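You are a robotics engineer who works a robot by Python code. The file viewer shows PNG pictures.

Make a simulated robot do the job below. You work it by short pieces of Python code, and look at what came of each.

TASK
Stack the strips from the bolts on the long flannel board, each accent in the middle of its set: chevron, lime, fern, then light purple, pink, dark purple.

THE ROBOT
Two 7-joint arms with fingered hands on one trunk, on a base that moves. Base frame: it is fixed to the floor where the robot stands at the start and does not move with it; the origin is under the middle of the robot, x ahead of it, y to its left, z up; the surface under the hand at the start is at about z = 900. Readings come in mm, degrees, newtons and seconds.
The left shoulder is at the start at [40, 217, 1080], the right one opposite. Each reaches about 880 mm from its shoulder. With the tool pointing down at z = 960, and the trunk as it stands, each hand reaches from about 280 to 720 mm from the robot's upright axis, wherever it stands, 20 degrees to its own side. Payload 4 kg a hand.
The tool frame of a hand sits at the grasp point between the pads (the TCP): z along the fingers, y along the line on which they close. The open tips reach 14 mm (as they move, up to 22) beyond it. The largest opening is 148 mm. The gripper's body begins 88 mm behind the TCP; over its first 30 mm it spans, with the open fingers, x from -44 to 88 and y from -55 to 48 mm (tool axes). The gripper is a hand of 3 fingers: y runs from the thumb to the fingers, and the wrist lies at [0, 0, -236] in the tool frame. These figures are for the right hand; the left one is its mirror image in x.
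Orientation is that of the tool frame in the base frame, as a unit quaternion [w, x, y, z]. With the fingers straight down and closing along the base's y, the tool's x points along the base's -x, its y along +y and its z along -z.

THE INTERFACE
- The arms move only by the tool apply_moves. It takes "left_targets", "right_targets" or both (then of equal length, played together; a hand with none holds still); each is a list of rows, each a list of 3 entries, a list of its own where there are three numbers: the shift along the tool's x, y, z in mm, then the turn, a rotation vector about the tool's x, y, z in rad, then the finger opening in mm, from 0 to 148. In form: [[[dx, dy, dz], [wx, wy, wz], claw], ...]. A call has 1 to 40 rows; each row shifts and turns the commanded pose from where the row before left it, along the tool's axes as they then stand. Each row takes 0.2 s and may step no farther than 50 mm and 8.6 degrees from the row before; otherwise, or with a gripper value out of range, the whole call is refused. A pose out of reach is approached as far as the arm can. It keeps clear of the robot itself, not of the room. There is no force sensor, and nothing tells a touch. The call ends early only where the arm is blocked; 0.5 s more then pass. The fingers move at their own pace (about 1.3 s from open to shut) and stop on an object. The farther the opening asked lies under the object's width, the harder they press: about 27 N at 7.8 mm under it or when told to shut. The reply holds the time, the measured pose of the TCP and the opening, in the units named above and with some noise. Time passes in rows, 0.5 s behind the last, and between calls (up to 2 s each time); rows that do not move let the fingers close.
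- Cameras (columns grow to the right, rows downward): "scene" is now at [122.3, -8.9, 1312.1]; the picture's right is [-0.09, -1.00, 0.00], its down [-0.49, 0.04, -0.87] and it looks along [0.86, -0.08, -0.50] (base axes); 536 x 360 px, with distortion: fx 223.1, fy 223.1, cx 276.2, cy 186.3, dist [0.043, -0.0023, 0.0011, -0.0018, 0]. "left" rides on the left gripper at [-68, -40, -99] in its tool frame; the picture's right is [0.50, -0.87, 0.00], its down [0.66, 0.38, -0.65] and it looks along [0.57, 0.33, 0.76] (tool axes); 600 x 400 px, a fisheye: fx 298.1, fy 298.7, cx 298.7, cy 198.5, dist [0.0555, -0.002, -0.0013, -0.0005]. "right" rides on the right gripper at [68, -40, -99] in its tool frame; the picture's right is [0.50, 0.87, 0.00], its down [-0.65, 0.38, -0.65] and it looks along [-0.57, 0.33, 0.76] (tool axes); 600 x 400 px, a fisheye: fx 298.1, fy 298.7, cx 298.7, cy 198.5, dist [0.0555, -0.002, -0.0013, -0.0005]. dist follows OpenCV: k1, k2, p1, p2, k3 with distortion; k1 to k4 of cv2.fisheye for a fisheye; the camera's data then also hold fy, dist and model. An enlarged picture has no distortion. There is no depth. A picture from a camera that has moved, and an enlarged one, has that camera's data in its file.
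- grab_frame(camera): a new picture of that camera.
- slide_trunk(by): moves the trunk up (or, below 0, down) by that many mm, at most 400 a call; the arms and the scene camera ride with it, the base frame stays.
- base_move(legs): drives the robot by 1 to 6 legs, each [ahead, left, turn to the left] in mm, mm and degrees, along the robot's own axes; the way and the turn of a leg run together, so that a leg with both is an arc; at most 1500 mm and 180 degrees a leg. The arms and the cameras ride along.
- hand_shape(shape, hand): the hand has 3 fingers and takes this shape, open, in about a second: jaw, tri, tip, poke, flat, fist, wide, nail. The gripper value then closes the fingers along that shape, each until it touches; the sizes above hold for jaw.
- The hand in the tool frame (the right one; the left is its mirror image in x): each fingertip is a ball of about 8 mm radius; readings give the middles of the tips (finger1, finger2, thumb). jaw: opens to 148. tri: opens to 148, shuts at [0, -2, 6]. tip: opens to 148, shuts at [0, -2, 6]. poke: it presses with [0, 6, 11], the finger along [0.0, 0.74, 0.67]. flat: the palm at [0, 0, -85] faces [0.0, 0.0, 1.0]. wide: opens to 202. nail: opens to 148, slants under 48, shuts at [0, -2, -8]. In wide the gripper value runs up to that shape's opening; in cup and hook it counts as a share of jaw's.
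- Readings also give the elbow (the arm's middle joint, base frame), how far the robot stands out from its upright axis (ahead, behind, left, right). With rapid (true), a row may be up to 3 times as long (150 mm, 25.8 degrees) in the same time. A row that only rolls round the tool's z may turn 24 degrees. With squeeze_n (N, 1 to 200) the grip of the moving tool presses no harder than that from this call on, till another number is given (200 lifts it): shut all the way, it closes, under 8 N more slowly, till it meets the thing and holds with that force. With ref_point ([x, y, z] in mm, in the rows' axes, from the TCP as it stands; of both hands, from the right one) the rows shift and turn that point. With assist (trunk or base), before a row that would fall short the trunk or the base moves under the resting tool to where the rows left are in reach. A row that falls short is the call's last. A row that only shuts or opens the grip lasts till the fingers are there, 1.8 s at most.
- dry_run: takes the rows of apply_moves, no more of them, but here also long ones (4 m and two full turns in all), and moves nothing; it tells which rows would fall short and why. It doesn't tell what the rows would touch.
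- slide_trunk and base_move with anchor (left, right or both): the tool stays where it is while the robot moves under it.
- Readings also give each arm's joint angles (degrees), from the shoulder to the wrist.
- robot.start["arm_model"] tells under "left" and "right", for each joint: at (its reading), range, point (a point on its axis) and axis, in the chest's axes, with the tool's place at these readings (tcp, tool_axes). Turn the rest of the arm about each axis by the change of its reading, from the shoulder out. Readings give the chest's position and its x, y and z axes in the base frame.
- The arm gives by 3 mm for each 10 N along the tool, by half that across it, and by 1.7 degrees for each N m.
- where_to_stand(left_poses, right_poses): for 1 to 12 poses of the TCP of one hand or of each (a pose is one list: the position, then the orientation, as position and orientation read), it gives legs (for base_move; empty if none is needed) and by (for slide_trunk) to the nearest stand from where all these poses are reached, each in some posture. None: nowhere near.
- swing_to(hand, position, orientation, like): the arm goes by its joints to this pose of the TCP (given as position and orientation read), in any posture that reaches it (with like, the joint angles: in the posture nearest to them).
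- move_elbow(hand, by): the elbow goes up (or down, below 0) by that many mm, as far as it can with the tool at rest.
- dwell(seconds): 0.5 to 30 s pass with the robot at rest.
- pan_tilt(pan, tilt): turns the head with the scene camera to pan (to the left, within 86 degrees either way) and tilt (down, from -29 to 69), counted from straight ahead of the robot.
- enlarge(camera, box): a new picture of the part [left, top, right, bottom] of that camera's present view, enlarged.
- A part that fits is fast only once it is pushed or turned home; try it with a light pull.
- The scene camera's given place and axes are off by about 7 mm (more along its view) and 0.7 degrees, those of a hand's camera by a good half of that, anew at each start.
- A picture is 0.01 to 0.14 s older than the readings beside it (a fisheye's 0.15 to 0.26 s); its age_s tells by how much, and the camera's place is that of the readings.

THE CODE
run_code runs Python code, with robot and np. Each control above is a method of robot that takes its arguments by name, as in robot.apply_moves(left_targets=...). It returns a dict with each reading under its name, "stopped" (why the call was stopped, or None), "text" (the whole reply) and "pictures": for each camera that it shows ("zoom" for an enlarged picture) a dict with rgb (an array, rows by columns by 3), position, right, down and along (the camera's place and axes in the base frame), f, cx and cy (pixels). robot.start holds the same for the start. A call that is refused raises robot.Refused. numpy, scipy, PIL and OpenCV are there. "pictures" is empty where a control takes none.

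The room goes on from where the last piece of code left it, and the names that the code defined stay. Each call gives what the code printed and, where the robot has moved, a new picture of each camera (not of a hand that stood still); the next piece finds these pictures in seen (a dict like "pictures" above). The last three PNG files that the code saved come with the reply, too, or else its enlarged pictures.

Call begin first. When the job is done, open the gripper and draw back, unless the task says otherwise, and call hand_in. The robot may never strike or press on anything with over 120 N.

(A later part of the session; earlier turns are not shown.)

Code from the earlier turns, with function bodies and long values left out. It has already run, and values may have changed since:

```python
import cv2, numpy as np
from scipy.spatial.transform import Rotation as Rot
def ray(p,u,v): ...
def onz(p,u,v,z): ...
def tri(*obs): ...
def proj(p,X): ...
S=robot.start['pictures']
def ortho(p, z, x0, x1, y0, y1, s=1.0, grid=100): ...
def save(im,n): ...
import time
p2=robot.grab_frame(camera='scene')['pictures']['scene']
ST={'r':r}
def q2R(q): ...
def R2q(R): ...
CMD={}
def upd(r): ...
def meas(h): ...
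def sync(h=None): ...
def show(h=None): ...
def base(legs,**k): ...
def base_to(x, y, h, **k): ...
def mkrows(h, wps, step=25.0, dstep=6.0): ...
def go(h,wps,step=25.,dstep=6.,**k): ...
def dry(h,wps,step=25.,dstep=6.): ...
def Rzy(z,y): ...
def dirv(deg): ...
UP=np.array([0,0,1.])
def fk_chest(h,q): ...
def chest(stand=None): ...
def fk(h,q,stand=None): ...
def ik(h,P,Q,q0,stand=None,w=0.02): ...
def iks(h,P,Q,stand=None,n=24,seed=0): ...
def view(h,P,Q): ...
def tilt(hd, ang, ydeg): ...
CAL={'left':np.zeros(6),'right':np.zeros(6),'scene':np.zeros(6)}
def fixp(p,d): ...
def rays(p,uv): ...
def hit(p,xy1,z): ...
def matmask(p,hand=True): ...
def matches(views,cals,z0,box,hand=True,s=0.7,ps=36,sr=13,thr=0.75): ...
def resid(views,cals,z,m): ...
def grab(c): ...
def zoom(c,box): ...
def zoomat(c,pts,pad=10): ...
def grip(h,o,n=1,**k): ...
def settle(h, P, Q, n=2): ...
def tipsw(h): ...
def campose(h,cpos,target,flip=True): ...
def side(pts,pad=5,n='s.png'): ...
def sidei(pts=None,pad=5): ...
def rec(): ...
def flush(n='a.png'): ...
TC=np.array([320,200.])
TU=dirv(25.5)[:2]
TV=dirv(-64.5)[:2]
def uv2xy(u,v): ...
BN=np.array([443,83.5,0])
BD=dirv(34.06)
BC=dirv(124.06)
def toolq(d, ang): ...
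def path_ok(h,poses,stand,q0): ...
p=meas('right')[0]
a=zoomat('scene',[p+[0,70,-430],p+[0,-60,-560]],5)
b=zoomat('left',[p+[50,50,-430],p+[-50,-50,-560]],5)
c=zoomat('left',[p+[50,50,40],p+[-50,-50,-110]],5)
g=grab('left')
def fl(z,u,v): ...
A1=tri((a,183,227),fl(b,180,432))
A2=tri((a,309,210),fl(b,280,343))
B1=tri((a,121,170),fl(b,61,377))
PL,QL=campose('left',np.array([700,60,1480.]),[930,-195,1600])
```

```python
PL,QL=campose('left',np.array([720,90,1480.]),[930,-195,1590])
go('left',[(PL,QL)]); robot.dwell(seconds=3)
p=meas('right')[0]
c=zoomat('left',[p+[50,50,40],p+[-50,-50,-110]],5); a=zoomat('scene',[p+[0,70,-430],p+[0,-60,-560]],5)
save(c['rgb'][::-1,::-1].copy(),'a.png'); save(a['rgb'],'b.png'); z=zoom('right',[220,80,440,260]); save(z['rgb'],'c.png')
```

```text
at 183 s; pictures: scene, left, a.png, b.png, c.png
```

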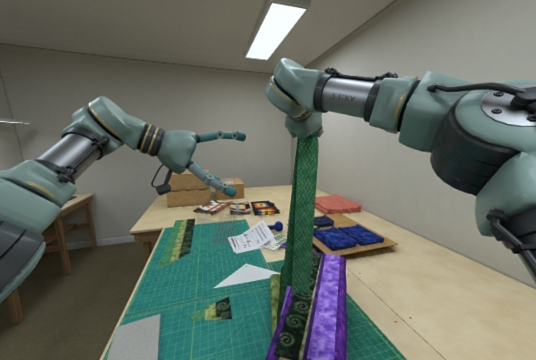

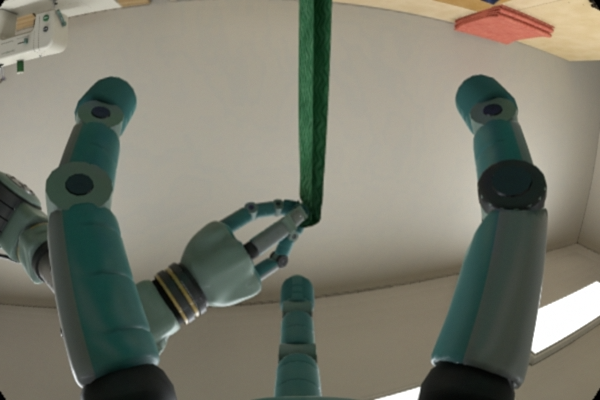

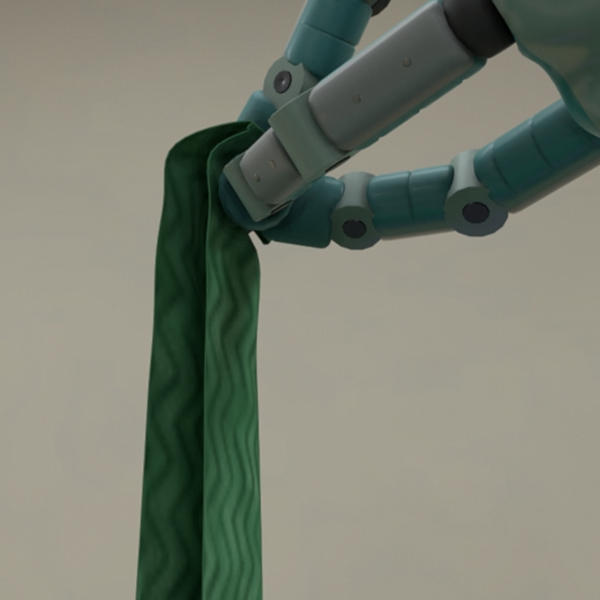

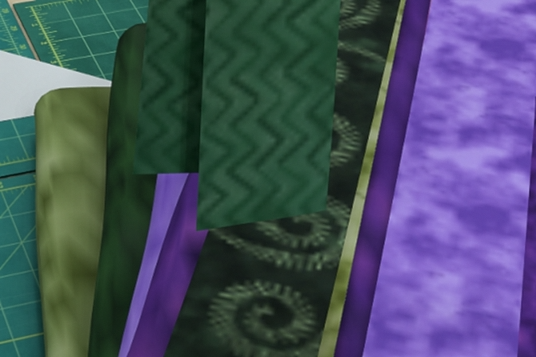

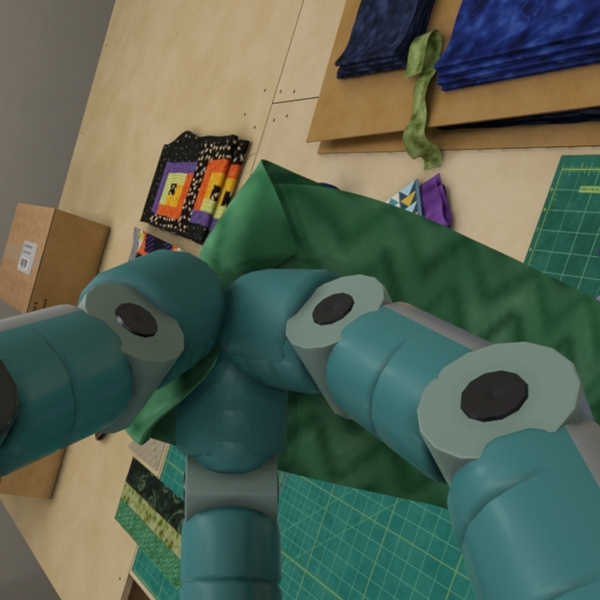

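```python
P0,Q0=CMD['right']; out=[]
for ro in (-20,-40):
    go('right',[(P0,Q0*Rot.from_euler('z',ro,degrees=True))],dstep=2.5); robot.dwell(seconds=5)
    p=meas('right')[0]
    a=zoomat('scene',[p+[0,70,-430],p+[0,-60,-560]],5); c=zoomat('left',[p+[50,50,40],p+[-50,-50,-160]],5)
    out.append(np.hstack([a['rgb'],cv2.resize(c['rgb'][::-1,::-1],(357,357))]))
save(np.vstack(out),'a.png')
```

```text
at 199 s; pictures: scene, right, a.png
```

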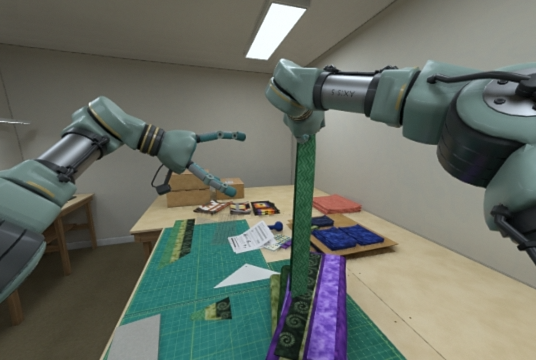

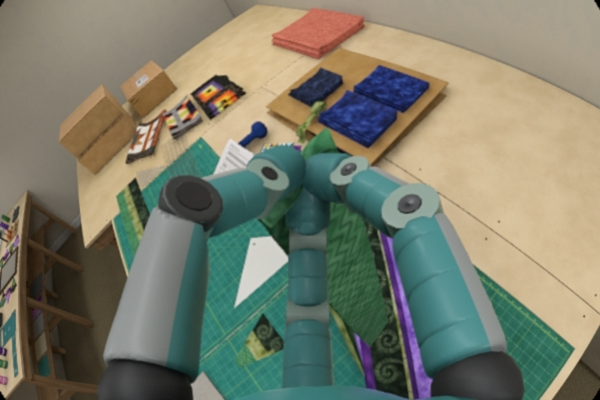

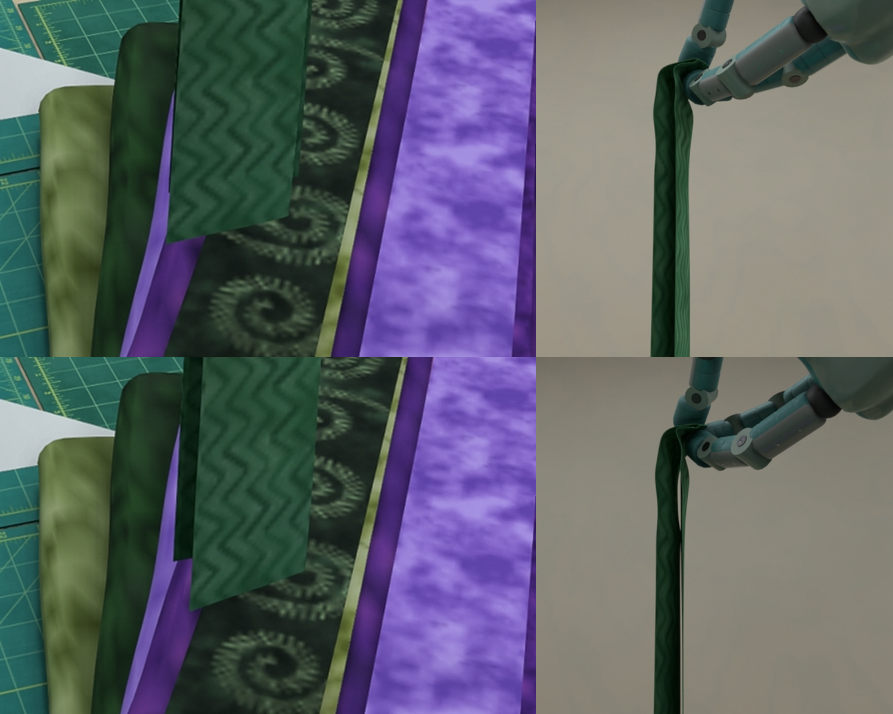

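```python
for n_,u in [('sew leg',(122,233)),('sew leg2',(185,170)),('far table leg',(418,168)),('desk leg',(335,108))]: print(n_,onz(p2,*u,0))
print(onz(fixp(S['left'],CAL['left']),385,385,0),onz(fixp(S['left'],CAL['left']),380,340,0))
Qc=toolq(dirv(24.5),70)*Rot.from_euler('z',-25,degrees=True)
Pc=np.array([720,-170,1610.])
print(dry('right',[(Pc,Qc)]))
PLp=np.array([*(np.array([165.5,-235.4])+380*dirv(24.5)[:2]+300*dirv(114.5)[:2]),1250]); QLp=tilt(24.5,15,225)
print(dry('left',[(PLp,QLp)],step=40,dstep=8))
go('left',[(PLp,QLp)],step=30,dstep=6); go('right',[(Pc,Qc)],step=10,dstep=2); show()
upd(robot.pan_tilt(pan=80,tilt=45)); a=grab('scene'); save(a['rgb'],'a.png')
```

```text
sew leg [-616.5 1233.5    0. ]
sew leg2 [-185.3 1754.     0. ]
far table leg [1729.3 1072.     0. ]
desk leg [1647.2 2322.9    0. ]
[-5372.4  1556.      0. ] [-2969.5   934.5     0. ]
every row is in reach
right fingertips at the last pose, as now bent (base frame): [[724.0, -174.0, 1605.0], [719.0, -168.0, 1602.0], [724.0, -164.0, 1616.0]]
every row is in reach
left fingertips at the last pose, as now bent (base frame): [[311.0, 217.0, 1229.0], [409.0, 116.0, 1242.0], [444.0, 251.0, 1265.0]]
left [ 385.8  191.5 1252.3] z [0.237, 0.111, -0.965] y [-0.676, -0.695, -0.245] op 147.8 err [-1.1 -3.7  2.3] J [110.7, 65.5, -79.5, 133.2, -120.9, 124.0, 46.1] elb [126.5, 340.9, 1399.5]
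right [ 718.4 -169.8 1610.4] z [0.852, 0.391, -0.347] y [-0.108, -0.518, -0.849] op 0.1 err [-1.6  0.2  0.4] J [155.4, 36.4, -106.4, 103.4, -123.2, 85.9, 18.7] elb [499.2, -530.6, 1610.8]
base [165.5, -235.4, 24.5] chest [167.7, -229.7, 1329.6] t 210.1
at 212 s; pictures: scene, right, left, a.png
```

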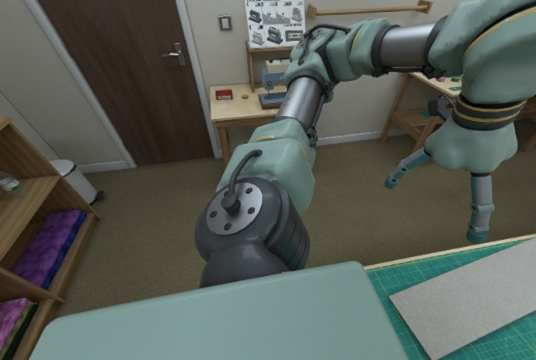

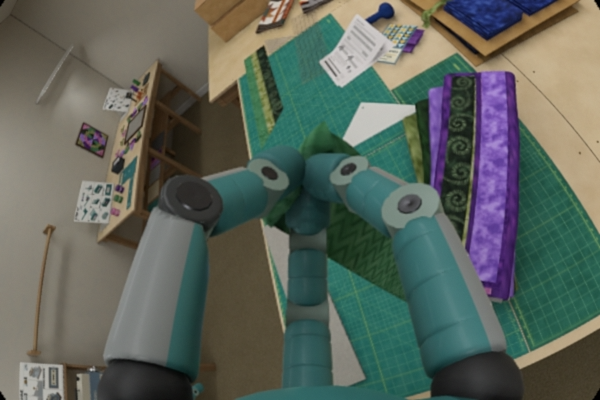

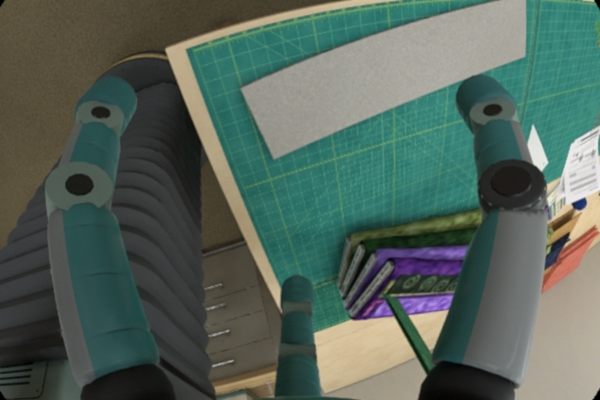

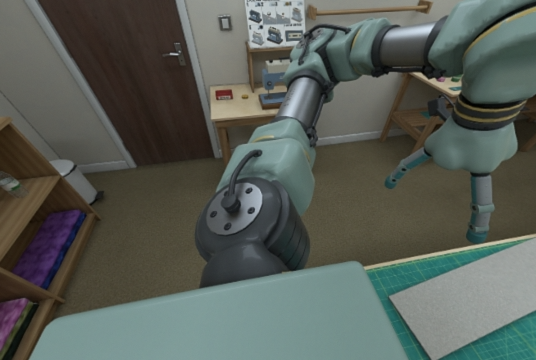

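```python
def xy2uv(p): q=np.array(p[:2])-TC; return np.array([q@TU,q@TV])
for n_,u in [('shelf foot',(100,218)),('shelf foot2',(62,298)),('bin',(100,198)),('sew leg',(230,165)),('desk leg',(383,143))]: print(n_,xy2uv(onz(a,*u,0)))
print(xy2uv([-616,1233]),xy2uv([1729,1072]),xy2uv([165.5,-235.4]))
print(xy2uv(onz(a,363,266,897)),xy2uv(onz(a,530,234,897)),ST['r']['stands out'])
lp=grab('left'); print(xy2uv(onz(lp,166,48,897.5)),xy2uv(onz(lp,285,318,897.5)),xy2uv(onz(lp,340,3,897.5)))
```

```text
shelf foot [-1484.  -1175.7]
shelf foot2 [-1489.6  -546.8]
bin [-1559.7 -1417.9]
sew leg [ -401.6 -1667.4]
desk leg [ 1417.4 -1726.5]
[ -400.1 -1335.3] [1647.1 -180.5] [-326.9  326.5]
[30.  -2.7] [605.3  -8.6] [550.0, 276.0, 604.0, 481.0]
[-33.4   2.7] [-23.3 781. ] [228.    1.2]
at 214 s; pictures: none, as the robot has not moved
```

```python
upd(robot.pan_tilt(pan=0,tilt=30))
def drive(wps):
    # wps: (u,v,heading); shift first, then turn
    for u,v,h in wps:
        x,y=uv2xy(u,v); r=base_to(x,y,h)
        if r['stopped']: return r
    print('at',xy2uv(r['robot x, y, heading']),r['robot x, y, heading'],r['time_s']); return r
r=drive([(-400,326,24.5),(-400,-400,-62),(480,-400,-62)])
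show()
```

```text
at [ 475.2 -399.5] [576.9, 765.2, -61.5] 233.0
left [1012.4  576.2 1252.5] z [0.124, -0.229, -0.966] y [-0.74, 0.626, -0.244] op 147.8 err [0. 0. 0.] J [110.7, 65.2, -79.5, 133.1, -121.0, 124.1, 46.4] elb [1143.4, 842.1, 1399.6]
right [ 674.1  218.1 1610.3] z [0.449, -0.825, -0.342] y [-0.524, 0.067, -0.849] op 0.1 err [0. 0. 0.] J [155.3, 36.7, -106.5, 103.8, -123.6, 85.7, 18.9] elb [295.6, 416.3, 1609.1]
base [576.9, 765.2, -61.5] chest [578.4, 764.8, 1329.4] t 233.0
at 233 s; pictures: scene, right, left
```

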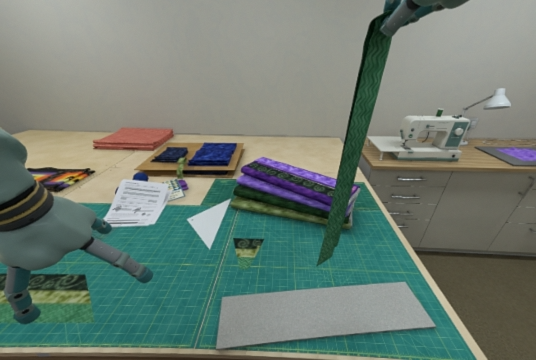

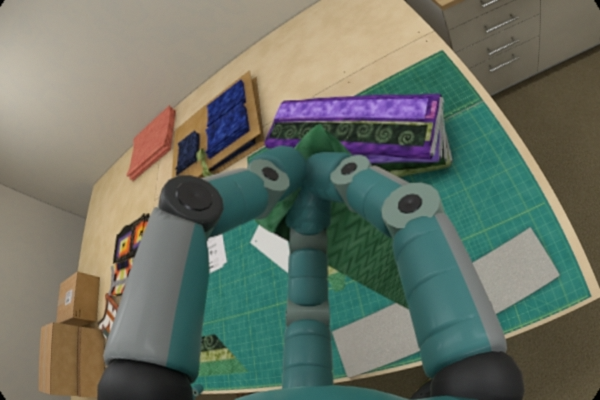

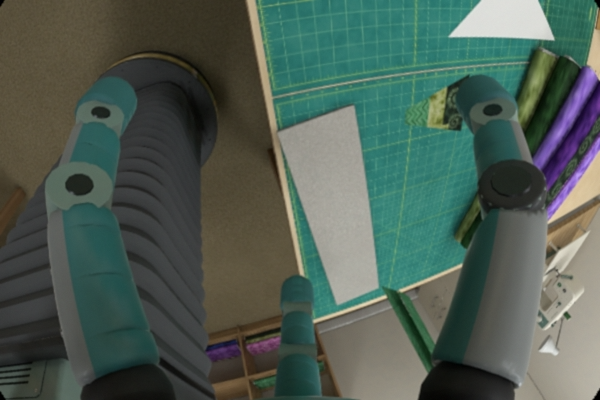

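```python
def bp(s,c,z): return BN+BD*s+BC*c+UP*z
def borth(p,z=906,s0=-40,s1=650,c0=-100,c1=100,sc=0.6,grid=50):
    ss=np.arange(s1,s0,-sc); cs=np.arange(c0,c1,sc)   # picture: left = far end, down = towards robot
    Cc,Ss=np.meshgrid(cs,ss,indexing='ij'); Pp=BN+Ss.reshape(-1,1)*BD+Cc.reshape(-1,1)*BC+UP*z
    uv=proj(p,Pp).reshape(Ss.shape+(2,)).astype(np.float32); im=cv2.remap(np.ascontiguousarray(p['rgb']),uv[...,0],uv[...,1],cv2.INTER_CUBIC)
    if grid:
        for s_ in np.arange(np.ceil(s0/grid)*grid,s1,grid):
            x=int((s1-s_)/sc); cv2.putText(im,str(int(s_)),(x-10,12),0,0.4,(255,255,0),1)
            for c_ in np.arange(np.ceil(c0/grid)*grid,c1,grid): cv2.drawMarker(im,(x,int((c_-c0)/sc)),(255,0,0),cv2.MARKER_CROSS,5,1)
    return im
def bc(p): q=np.array(p)-BN; return np.array([q@BD,q@BC,q[2]])
PL,QL=campose('left',bp(900,0,1060),bp(560,0,960))
print(PL,dry('left',[(PL,QL)],step=40,dstep=8))
for m_,q in iks('left',PL,QL,n=12)[:4]: print(round(m_),q,fk('left',q)[2][3])
upd(robot.pan_tilt(pan=-12,tilt=50)); robot.dwell(seconds=.5)
zb1=zoomat('scene',[bp(-30,-90,906),bp(-30,90,906),bp(640,-90,906),bp(640,90,906)],2)
save(borth(zb1),'a.png')
```

```text
[1088.9  520.9 1019.6] every row is in reach
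left fingertips at the last pose, as now bent (base frame): [[1075.0, 596.0, 992.0], [1029.0, 479.0, 1058.0], [1155.0, 478.0, 992.0]]
51 [ 55.5  67.1 -63.   93.3 -97.4  84.1  28.4] [1141.5  865.3 1245.7]
51 [  40.3   61.7  -38.9   93.3 -111.4   97.8   25.3] [1127.4  863.1 1199.4]
51 [ 72.4  68.8 -86.8  93.3 -86.5  74.3  28.8] [1148.5  860.4 1282.2]
50 [  38.2   60.4  -35.    93.3 -114.3  100.7   24.4] [1124.   861.5 1190.6]
at 238 s; pictures: scene, a.png
```

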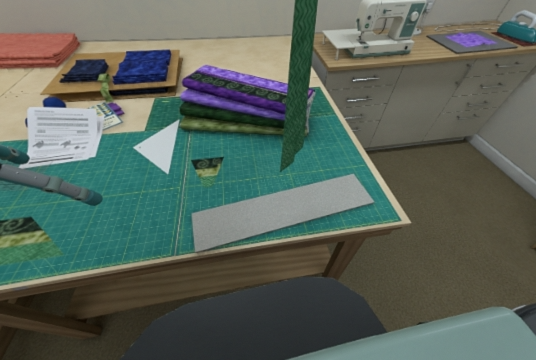

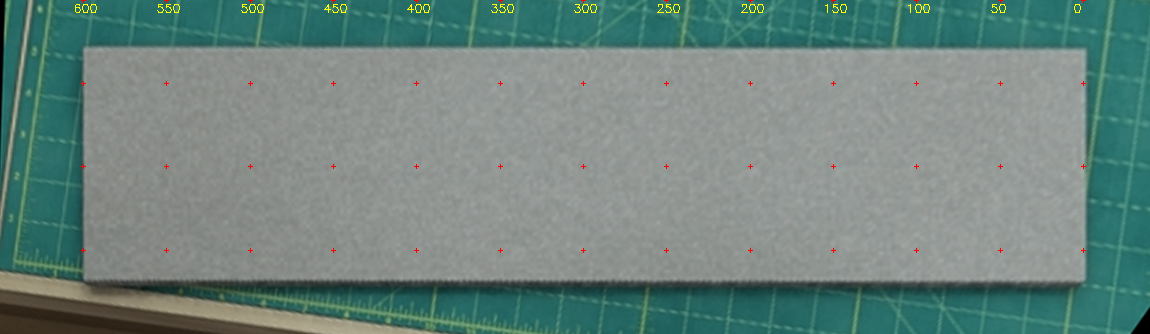

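```python
go('left',[(PL,QL)],step=30); 
def holdq(hd,tl,ro): return toolq(dirv(hd),tl)*Rot.from_euler('z',ro,degrees=True)
Q1=holdq(5,60,-28); P1=bp(555,0,1490)
print(dry('right',[(P1,Q1)],step=30))
go('right',[(P1,Q1)],step=10,dstep=2.5); settle('right',P1,Q1); show('right'); upd(robot.pan_tilt(pan=0,tilt=40)); robot.dwell(seconds=6)
def ends(zc=970,s=560,hw=75,hh=70):
    box=[bp(s-hw,-hw,zc-hh),bp(s+hw,hw,zc-hh),bp(s-hw,hw,zc+hh),bp(s+hw,-hw,zc+hh),bp(s-hw,hw,zc-hh),bp(s+hw,-hw,zc-hh)]
    a=zoomat('scene',box,0); b=zoomat('left',box,0)
    A=np.zeros((600,536,3),np.uint8); A[:a['rgb'].shape[0]]=a['rgb']
    return a,b,np.hstack([b['rgb'][::-1,::-1],A])
a,b,im=ends(); save(im,'a.png')
```

```text
every row is in reach
right fingertips at the last pose, as now bent (base frame): [[906.0, 390.0, 1483.0], [902.0, 397.0, 1481.0], [910.0, 399.0, 1492.0]]
right [ 903.   394.3 1490.1] z [0.865, 0.074, -0.497] y [-0.397, -0.503, -0.767] op 0.1 err [ 0.2 -0.   0.1] J [122.7, 23.4, -81.9, 97.6, -88.6, 54.8, -22.8] elb [438.6, 316.9, 1522.6]
base [576.6, 765.0, -61.5] chest [576.5, 760.9, 1329.3] t 249.7
at 257 s; pictures: scene, right, left, a.png
```

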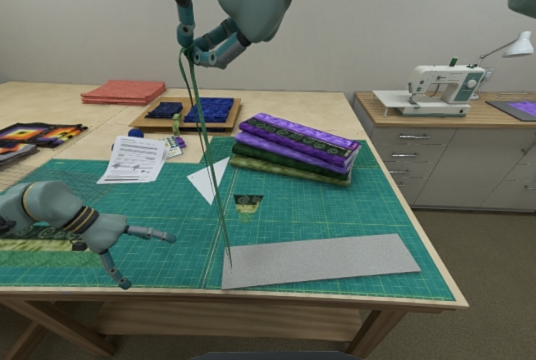

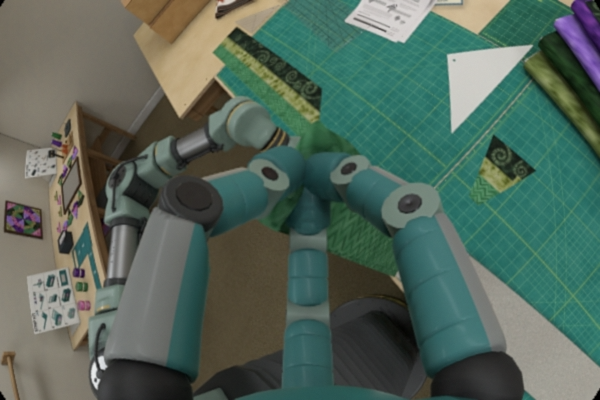

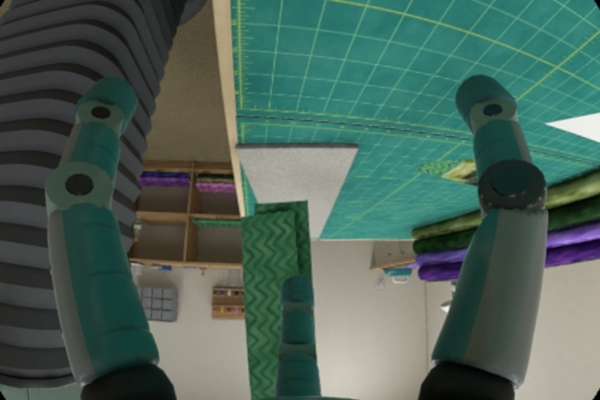

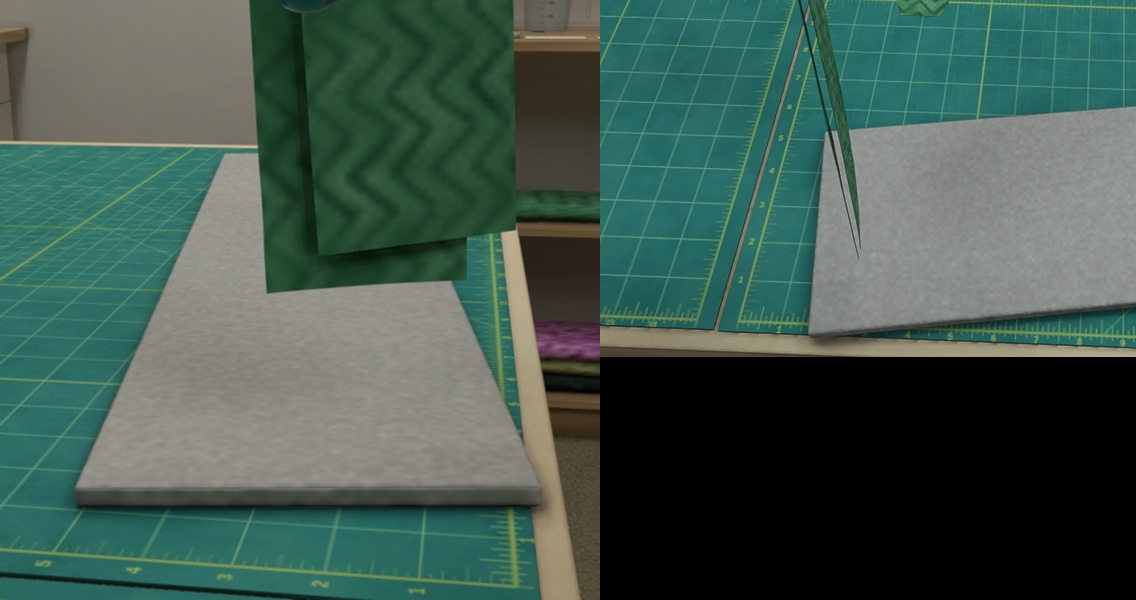

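```python
def vorth(p,s,z0,z1,c0=-90,c1=90,sc=0.5,grid=20):
    cs=np.arange(c0,c1,sc); zs_=np.arange(z1,z0,-sc); Z,Cc=np.meshgrid(zs_,cs,indexing='ij')
    Pp=BN+s*BD+Cc.reshape(-1,1)*BC+UP*Z.reshape(-1,1); uv=proj(p,Pp).reshape(Z.shape+(2,)).astype(np.float32)
    im=cv2.remap(np.ascontiguousarray(p['rgb']),uv[...,0],uv[...,1],cv2.INTER_CUBIC)
    im=np.clip(255*(im/255.)**0.7,0,255).astype(np.uint8)
    for c_ in np.arange(np.ceil(c0/grid)*grid,c1,grid):
        x=int((c_-c0)/sc); cv2.line(im,(x,im.shape[0]-8),(x,im.shape[0]),(255,0,0),1); cv2.putText(im,str(int(c_)),(x-8,im.shape[0]-10),0,0.33,(255,255,0),1)
    for z_ in np.arange(np.ceil(z0/grid)*grid,z1,grid):
        y=int((z1-z_)/sc); cv2.line(im,(0,y),(8,y),(255,0,0),1); cv2.putText(im,str(int(z_)),(9,y+3),0,0.33,(255,255,0),1)
    return im
rowsim=[]
for ro in (-28,-45,-12):
    go('right',[(P1,holdq(5,60,ro))],dstep=1.5); robot.dwell(seconds=6); row=[]
    for k in range(3):
        row.append(vorth(grab('left'),563,950,1020)); robot.dwell(seconds=0.5)
    rowsim.append(np.hstack(row))
save(np.vstack(rowsim),'a.png')
```

```text
at 288 s; pictures: scene, right, a.png
```

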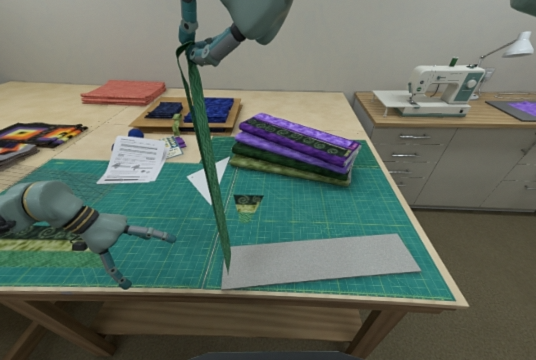

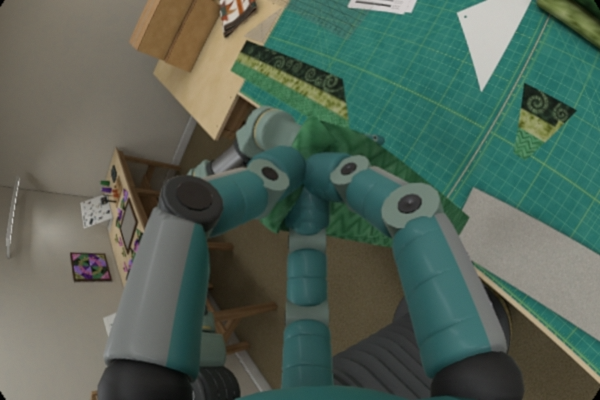

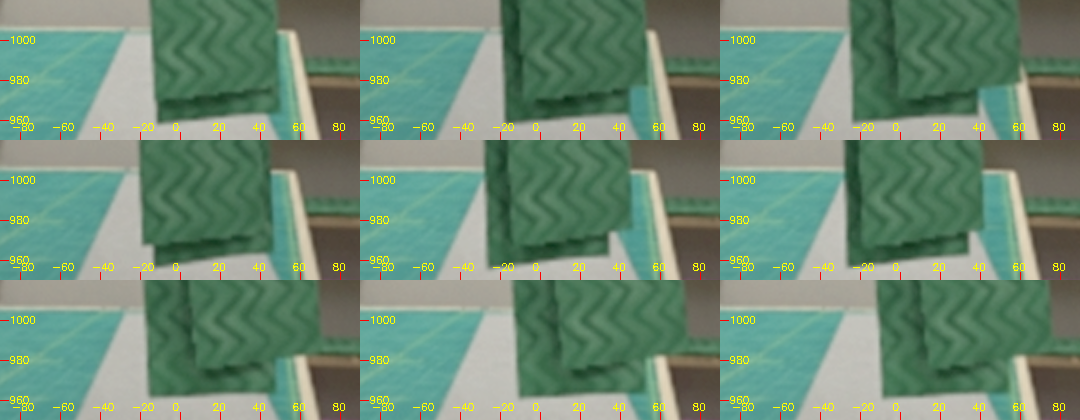

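```python
Q1=holdq(-3,60,-50); P1=bp(580,-8,1450)
go('right',[(P1,Q1)],step=3,dstep=1.5); settle('right',P1,Q1); robot.dwell(seconds=8); show('right')
row=[]
for k in range(3):
    row.append(vorth(grab('left'),588,900,990)); robot.dwell(seconds=0.5)
save(np.hstack(row),'b.png')
a,b,im=ends(940,580,60,45); save(im,'a.png')
```

```text
right [ 928.5  401.2 1450.9] z [0.865, -0.052, -0.499] y [-0.366, -0.746, -0.557] op 0.1 err [ 0.5 -0.5  0.9] J [125.5, 19.7, -89.9, 103.5, -103.5, 49.3, -20.6] elb [456.7, 330.7, 1536.6]
base [576.6, 765.0, -61.5] chest [576.6, 761.1, 1329.5] t 294.1
at 304 s; pictures: scene, right, b.png, a.png
```

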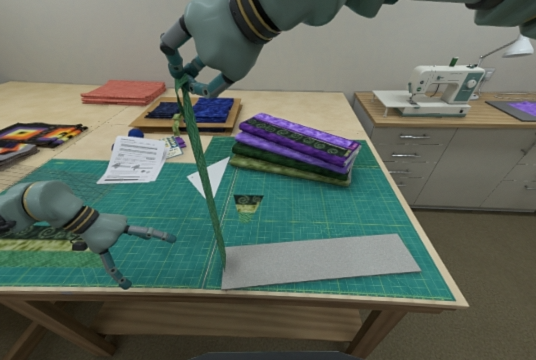

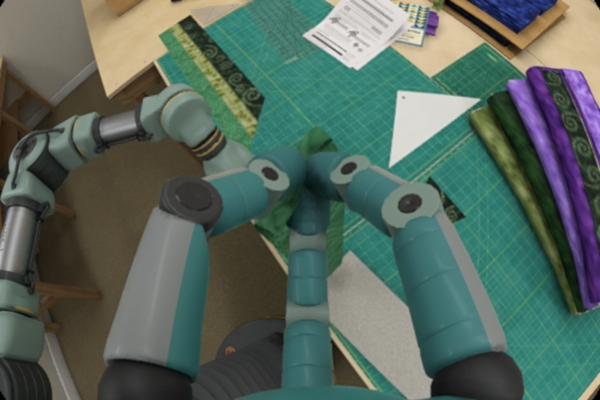

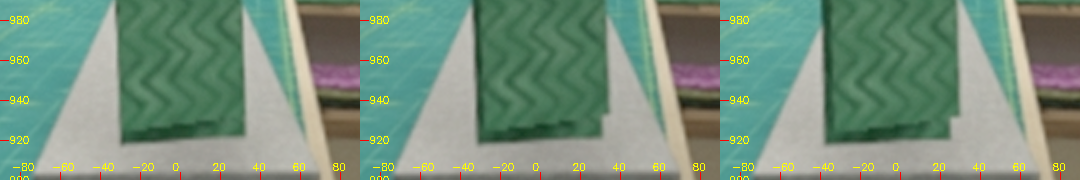

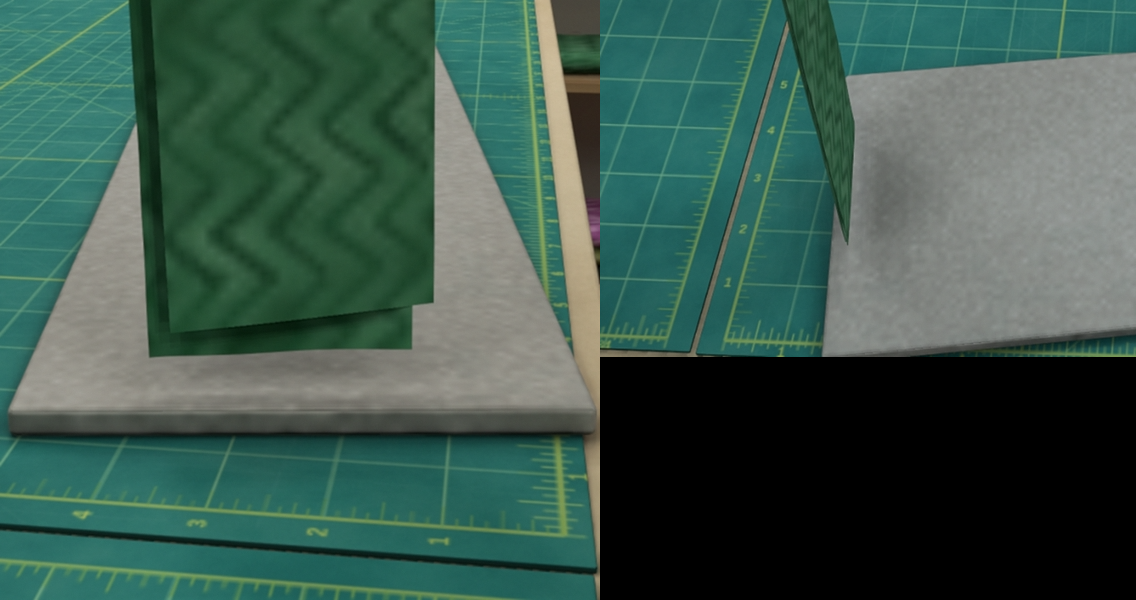

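```python
from scipy.optimize import brentq
def lay_s(h,L,k=0.25):
    # distance (along the board) from the free end to the hand, for hand height h
    if h>=L: return 0.
    f=lambda l: l*l-h*h-2*k*(L-l)*h
    l=brentq(f,h,L); a=max(k*(L-l),1e-3); x=a*np.arccosh(1+h/a)
    return (L-l)+x+8*(1-np.exp(-(L-h)/10))*20/(20+a)
def sm(t): t=np.clip(t,0,1); return t*t*(3-2*t)
def laypath(L,zs,s_touch,s_end,c0,c1,q0,q1,off=8,hend=24,k=0.25):
    hs=np.r_[np.arange(L+6,L-30,-2.),np.arange(L-30,L-80,-5.),np.arange(L-80,60,-10.),np.arange(60,hend,-5.),hend]
    out=[]
    for h in hs:
        dl=L-h; t=sm((dl-120)/(L-hend-120)); 
        se=s_touch+(s_end+8-s_touch)*np.clip((dl+6)/36,0,1)-8*t
        s=se-lay_s(h,L,k)-off*(1-t); c=c0+(c1-c0)*np.clip(dl/(L-hend),0,1)
        out.append((bp(s,c,zs+h),holdq(*(np.array(q0)+(np.array(q1)-np.array(q0))*t)),None,1))
    return hs,out
hs,LP=laypath(530,905.5,588,563,-8,4,(-3,60,-50),(34,50,-30))
for h,w in list(zip(hs,LP))[::6]+[(hs[-1],LP[-1])]: print(h,bc(w[0]))
mm,qs=path_ok('right',[w[:2] for w in LP[::6]],None,ST['r']['right_joint angles']); print(mm,qs[-1])
i1=int(np.argmax(hs<=470))
go('right',[(LP[0][0],LP[0][1])],step=2); go('right',LP[1:i1+1]); show('right')
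a,b,im=ends(940,550,80,55); save(im,'a.png')
```

```text
536.0 [ 580.    -8.  1441.5]
524.0 [ 558.    -7.9 1429.5]
512.0 [ 528.2   -7.6 1417.5]
500.0 [ 502.3   -7.3 1405.5]
470.0 [ 457.2   -6.6 1375.5]
430.0 [ 402.3   -5.6 1335.5]
370.0 [ 327.2   -4.2 1275.5]
310.0 [ 259.1   -2.8 1215.5]
250.0 [ 197.5   -1.4 1155.5]
190.0 [ 142.6    0.1 1095.5]
130.0 [  95.1    1.5 1035.5]
70.0 [ 57.    2.9 975.5]
35.0 [ 40.7   3.7 940.5]
24.0 [ 36.9   4.  929.5]
-26.039139711403195 [  55.9   50.5  -64.5   43.3  -90.1   99.5 -169. ]
right [ 824.8  334.4 1377.1] z [0.865, -0.052, -0.499] y [-0.366, -0.746, -0.557] op 0.1 err [-0.6  0.3  1.6] J [118.4, 39.6, -93.6, 118.3, -105.5, 44.1, -26.4] elb [344.9, 293.5, 1472.8]
base [576.6, 765.0, -61.5] chest [574.8, 762.2, 1329.7] t 310.3
at 310 s; pictures: scene, right, a.png
```

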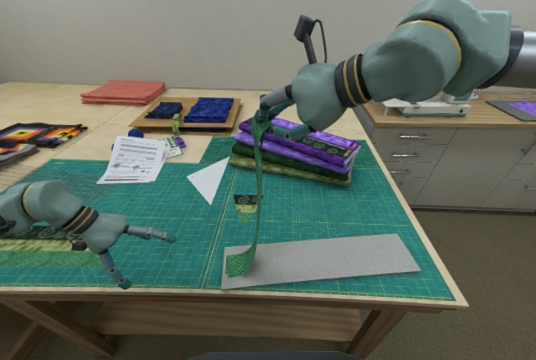

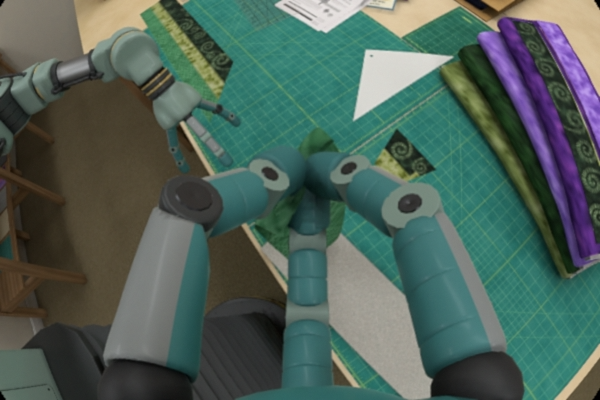

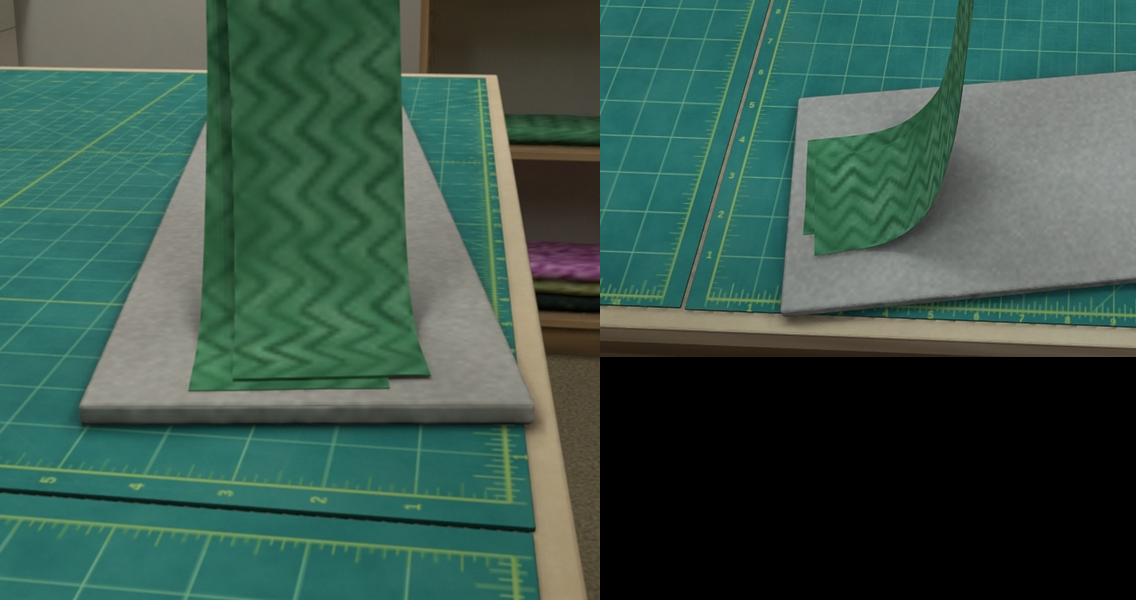

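```python
go('right',LP[:i1][::-1]); go('right',[(bp(575,-8,1452),Q1)],step=3)
for u in (300,340,380,420):
  for v in (-400,-340):
    for hd in (-61.5,-50):
        st=(*uv2xy(u,v),hd,1329.5); mm,q2=path_ok('right',[w[:2] for w in LP[::8]+LP[-1:]],st,ST['r']['right_joint angles'])
        ql,e,ml=ik('left',PL,QL,ST['r']['left_joint angles'],st); print(u,v,hd,round(mm),q2[0],q2[-1],round(e),round(ml))
```

```text
300 -400 -61.5 13 [ 124.1   -7.8  -91.5   76.2 -103.2   47.1  -20.3] [  63.7   41.8  -89.6   53.4  -64.5   81.4 -159. ] 0 53
300 -400 -50 15 [ 125.7    4.4  -95.7   87.  -111.6   50.9   -9.9] [  60.7   59.9  -93.    66.9  -53.6   70.8 -157.5] 0 36
300 -340 -61.5 13 [ 128.6   -7.3  -90.4   86.9 -110.9   49.4   -5.9] [  62.1   52.   -92.1   74.2  -61.6   68.4 -149.6] 0 64
300 -340 -50 4 [ 129.3    3.3  -93.7   95.8 -118.1   55.5    1.3] [  63.8   67.8 -102.6   83.8  -46.8   57.6 -154.2] 0 58
340 -400 -61.5 5 [ 124.5   -1.2  -91.7   84.6 -105.1   47.   -17.5] [  64.5   42.6  -92.2   46.8  -63.3   87.8 -167.3] 0 64
340 -400 -50 6 [ 126.3   10.7  -95.3   94.7 -113.1   51.6   -8.4] [  62.5   61.1  -97.6   61.2  -50.6   76.6 -165.9] 0 52
340 -340 -61.5 12 [ 128.4   -1.   -90.    94.9 -113.    50.2   -3.9] [  62.5   53.9  -93.2   69.4  -60.4   74.1 -157.2] 0 63
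340 -340 -50 3 [ 129.7    9.5  -93.   103.3 -119.3   56.7    2.5] [  65.3   69.7 -106.    78.9  -44.4   63.6 -162.4] 0 62
380 -400 -61.5 -5 [ 124.7    5.1  -91.6   91.7 -106.    47.   -16.4] [  54.9   43.   -64.2   43.1  -90.   100.5 -169. ] 0 65
380 -400 -50 3 [ 126.9   17.   -95.   101.3 -113.5   52.3   -8.2] [  48.7   60.9  -71.7   53.8  -69.6   90.5 -169. ] 0 61
380 -340 -61.5 6 [ 128.3    5.3  -89.5  101.8 -113.9   50.9   -3.2] [  64.1   54.9  -96.7   63.2  -58.2   80.  -165.6] 0 54
380 -340 -50 3 [ 130.1   15.6  -92.4  110.  -119.5   57.6    2.6] [  62.9   71.1 -103.7   72.9  -45.7   71.2 -169. ] 0 63
420 -400 -61.5 -15 [ 124.8   11.4  -91.6   97.8 -105.9   47.2  -16.7] [  54.7   46.3  -64.1   43.3  -90.    99.7 -169. ] 0 59
420 -400 -50 -9 [ 127.5   23.2  -94.8  107.  -112.8   52.7   -9.1] [  36.3   59.9  -44.8   51.8  -90.   100.4 -169. ] 0 62
420 -340 -61.5 3 [ 128.2   11.5  -89.2  107.9 -113.6   51.2   -3.6] [  47.1   53.3  -60.7   55.8  -87.3   99.5 -169. ] 0 47
420 -340 -50 -3 [ 130.7   21.9  -92.   115.8 -118.6   58.1    1.8] [  32.6   70.   -58.1   65.5  -69.7   88.  -169. ] 0 55
at 318 s; pictures: scene, right
```

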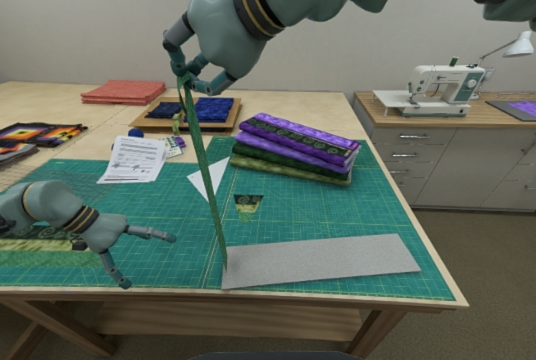

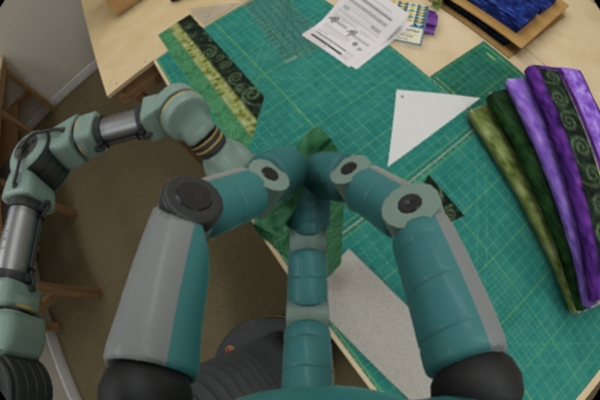

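```python
x,y=uv2xy(305,-350); r=base_to(x,y,ST['r']['robot x, y, heading'][2],anchor='both'); show(); print(xy2uv(r['robot x, y, heading']))
hs,LP=laypath(531,905.5,570,563,-9,4,(-3,60,-50),(34,45,-30))
print(dry('right',[w[:2] for w in LP[::6]+LP[-1:]],step=45,dstep=8))
P1=bp(566,-9,1452); go('right',[(P1,Q1)],step=3); settle('right',P1,Q1); upd(robot.pan_tilt(pan=10,tilt=45)); robot.dwell(seconds=10)
row=[]
for k in range(6):
    row.append(vorth(grab('left'),574,900,970)); robot.dwell(seconds=0.5)
save(np.vstack([np.hstack(row[:3]),np.hstack(row[3:])]),'b.png')
```

```text
left [1089.6  519.4 1018.6] z [-0.449, -0.302, -0.841] y [-0.834, 0.48, 0.273] op 147.8 err [0. 0. 0.] J [67.3, 76.9, -81.3, 69.6, -85.1, 94.3, -8.0] elb [1007.6, 792.3, 1288.8]
right [ 925.1  399.2 1452.4] z [0.863, -0.053, -0.502] y [-0.369, -0.745, -0.555] op 0.1 err [0. 0. 0.] J [128.9, -5.7, -89.4, 85.4, -108.4, 50.6, -10.2] elb [459.1, 300.0, 1553.6]
base [441.4, 652.4, -61.4] chest [445.8, 646.5, 1328.3] t 322.8
[ 304.3 -356.1]
every row is in reach
right fingertips at the last pose, as now bent (base frame): [[475.0, 103.0, 922.0], [468.0, 107.0, 919.0], [476.0, 115.0, 929.0]]
at 340 s; pictures: scene, right, b.png
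```

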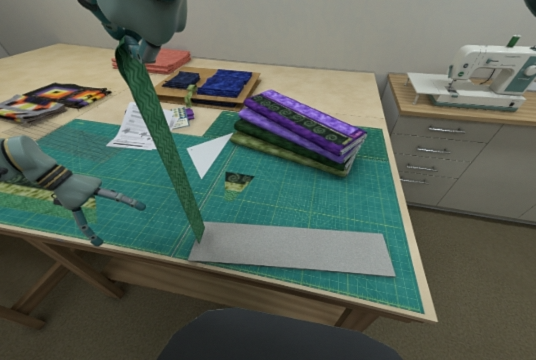

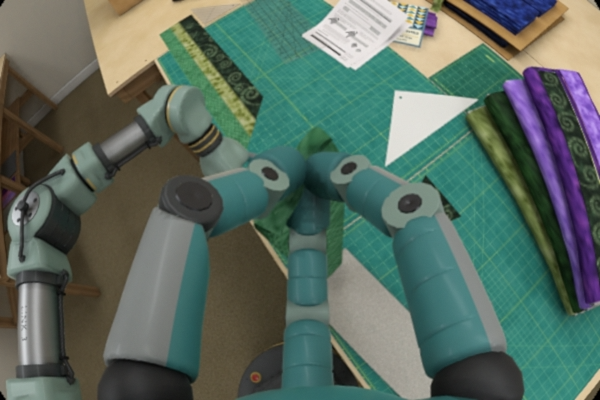

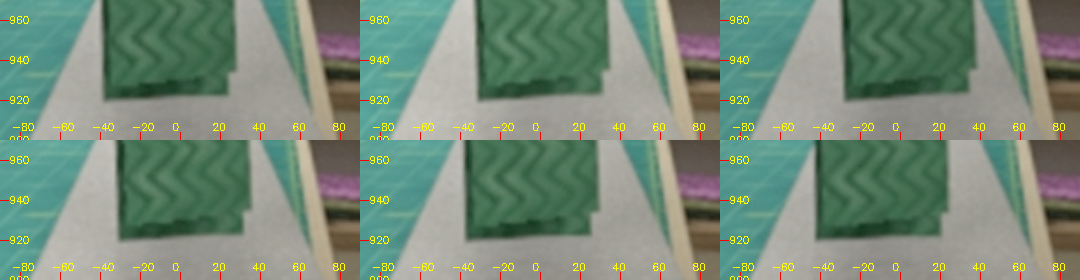

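```python
t0=time.time(); robot.dwell(seconds=30); print(time.time()-t0)
row=[]
for k in range(6):
    row.append(vorth(grab('left'),574,900,970)); robot.dwell(seconds=0.5)
save(np.vstack([np.hstack(row[:3]),np.hstack(row[3:])]),'b.png')
```

```text
51.615631103515625
at 373 s; pictures: scene, b.png
```

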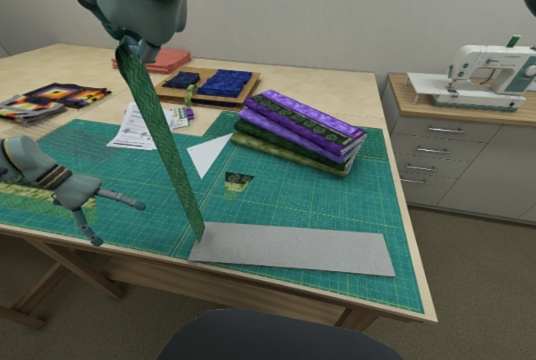

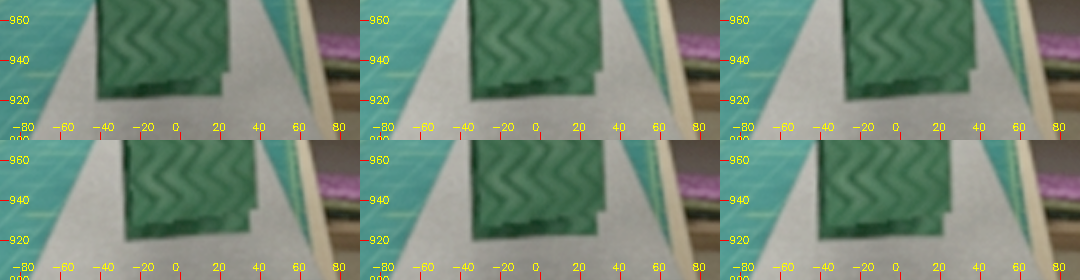

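```python
def edges(p,s,z,c0=-62,c1=62):
    cs=np.arange(c0,c1,0.25); prof=[]
    for dz in (-3,0,3):
        uv=proj(p,BN+s*BD+cs[:,None]*BC+UP*(z+dz)).astype(np.float32)
        prof.append(cv2.remap(np.ascontiguousarray(p['rgb']),uv[None,:,0],uv[None,:,1],cv2.INTER_LINEAR)[0].astype(float))
    pr=np.mean(prof,0); sat=(pr.max(1)-pr.min(1))/(pr.max(1)+5)
    mid=len(cs)//2; thr=0.22; 
    i=mid
    while i>0 and sat[i]>thr: i-=1
    j=mid
    while j<len(cs)-1 and sat[j]>thr: j+=1
    return cs[i],cs[j]
def sample(s,z,dts):
    T=[];Y=[]
    for dt in dts:
        r=robot.dwell(seconds=dt); rr=robot.grab_frame(camera='left'); p=fixp(rr['pictures']['left'],CAL['left'])
        T.append(r['time_s']-p['age_s']); Y.append(edges(p,s,z))
    return np.array(T),np.array(Y)
T,Y=sample(574,945,[.5,.6,.5,.7,.5,.8,.5,.6,.5,.9,.5,.5])
print(np.c_[T,Y].round(2).tolist())
def fitsin(T,y,Ps):
    best=None
    for P_ in Ps:
        A=np.c_[np.ones(len(T)),np.cos(2*np.pi*(T-T[-1])/P_),np.sin(2*np.pi*(T-T[-1])/P_)]; x=np.linalg.lstsq(A,y,rcond=None)[0]; e=np.std(A@x-y)
        if best is None or e<best[0]: best=(e,P_,x)
    return best
print(fitsin(T,Y.mean(1),np.arange(0.35,4,0.005)))
```

```text
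[[373.8, -37.0, 28.0], [374.42, -29.25, 35.75], [374.92, -27.5, 38.0], [375.62, -35.0, 30.75], [376.22, -41.25, 24.5], [377.02, -38.75, 26.25], [377.5, -31.75, 33.25], [378.11, -27.5, 37.75], [378.6, -31.5, 34.0], [379.51, -41.5, 24.0], [380.0, -41.0, 24.25], [380.6, -35.0, 30.0]]
(np.float64(0.37807624199416995), np.float64(3.3100000000000027), array([-2.3,  0.1,  7.2]))
at 381 s; pictures: scene
```

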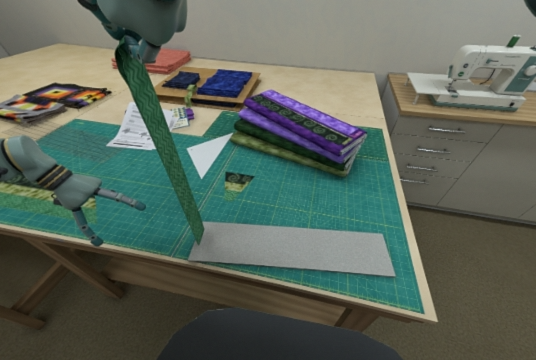

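```python
def laypath(L,zs,s_end,c0,c1,q0,q1,off=9,hend=24,k=0.25,pull=3):
    out=[]; hs=[]
    for dl,ds_ in ((-12,12),(-6,22),(2,32),(10,40)):
        hs.append(L-dl); out.append((bp(s_end-off-ds_,c0,zs+L-dl),holdq(*q0),None,1))
    for h in np.r_[np.arange(L-18,L-80,-6.),np.arange(L-80,60,-8.),np.arange(60,hend,-4.),hend]:
        dl=L-h; t=sm((dl-120)/(L-hend-120))
        s=s_end-pull*t-lay_s(h,L,k)-off*(1-t); c=c0+(c1-c0)*np.clip((dl-18)/(L-hend-18),0,1)
        hs.append(h); out.append((bp(s,c,zs+h),holdq(*(np.array(q0)+(np.array(q1)-np.array(q0))*t)),None,1))
    return np.array(hs),out
def timed_wait(s,z,target,sign=-1,lead=0.88,dts=(.5,.6,.5,.7,.5,.6,.5)):
    T,Y=sample(s,z,dts); y=Y.mean(1); e,P_,x=fitsin(T,y,np.arange(3.0,3.6,0.02)); A=np.hypot(x[1],x[2])
    print('width',np.round(Y[:,1]-Y[:,0],1),'mean',round(x[0],1),'amp',round(A,1),'P',round(P_,2),'err',round(e,2))
    now=robot.dwell(seconds=0.5)['time_s']; ts=np.arange(0.55,0.55+P_,0.02); ph=2*np.pi*(now+ts+lead-T[-1])/P_
    yy=x[0]+x[1]*np.cos(ph)+x[2]*np.sin(ph); vv=-x[1]*np.sin(ph)+x[2]*np.cos(ph)
    cost=np.abs(yy-target)+100*(sign*vv<0); i=cost.argmin(); print('wait',round(ts[i],2),'predict',round(yy[i],1)); robot.dwell(seconds=float(ts[i]))
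P1=bp(555,-9,1451.5); go('right',[(P1,Q1,None,16)]); settle('right',P1,Q1,1); robot.dwell(seconds=3)
hs,LP=laypath(531,905.5,564,-9,4,(-3,60,-50),(34,45,-30))
for h,w in list(zip(hs,LP))[:8]: print(h,bc(w[0]))
i1=int(np.argmax(hs<=470))
timed_wait(564,945,-1)
go('right',LP[:i1+1]); show('right')
a,b,im=ends(940,530,80,55); save(im,'a.png'); save(borth(a,906,440,620),'b.png')
```

```text
543.0 [ 543.    -9.  1448.5]
537.0 [ 533.    -9.  1442.5]
529.0 [ 523.    -9.  1434.5]
521.0 [ 515.    -9.  1426.5]
513.0 [ 514.5   -9.  1418.5]
507.0 [ 504.2   -8.8 1412.5]
501.0 [ 494.3   -8.7 1406.5]
495.0 [ 484.8   -8.5 1400.5]
width [65.8 65.  65.  65.2 65.5 65.8 65.2] mean 0.1 amp 7.2 P 3.0 err 0.13
wait 0.69 predict -1.0
right [ 811.5  324.9 1370.2] z [0.865, -0.039, -0.5] y [-0.358, -0.747, -0.561] op 0.1 err [-0.8  1.  -0.3] J [121.5, 15.5, -94.7, 114.0, -125.5, 47.0, 3.0] elb [358.3, 205.9, 1516.1]
base [441.5, 652.4, -61.4] chest [445.5, 645.8, 1329.9] t 396.7
at 397 s; pictures: scene, right, a.png, b.png
```

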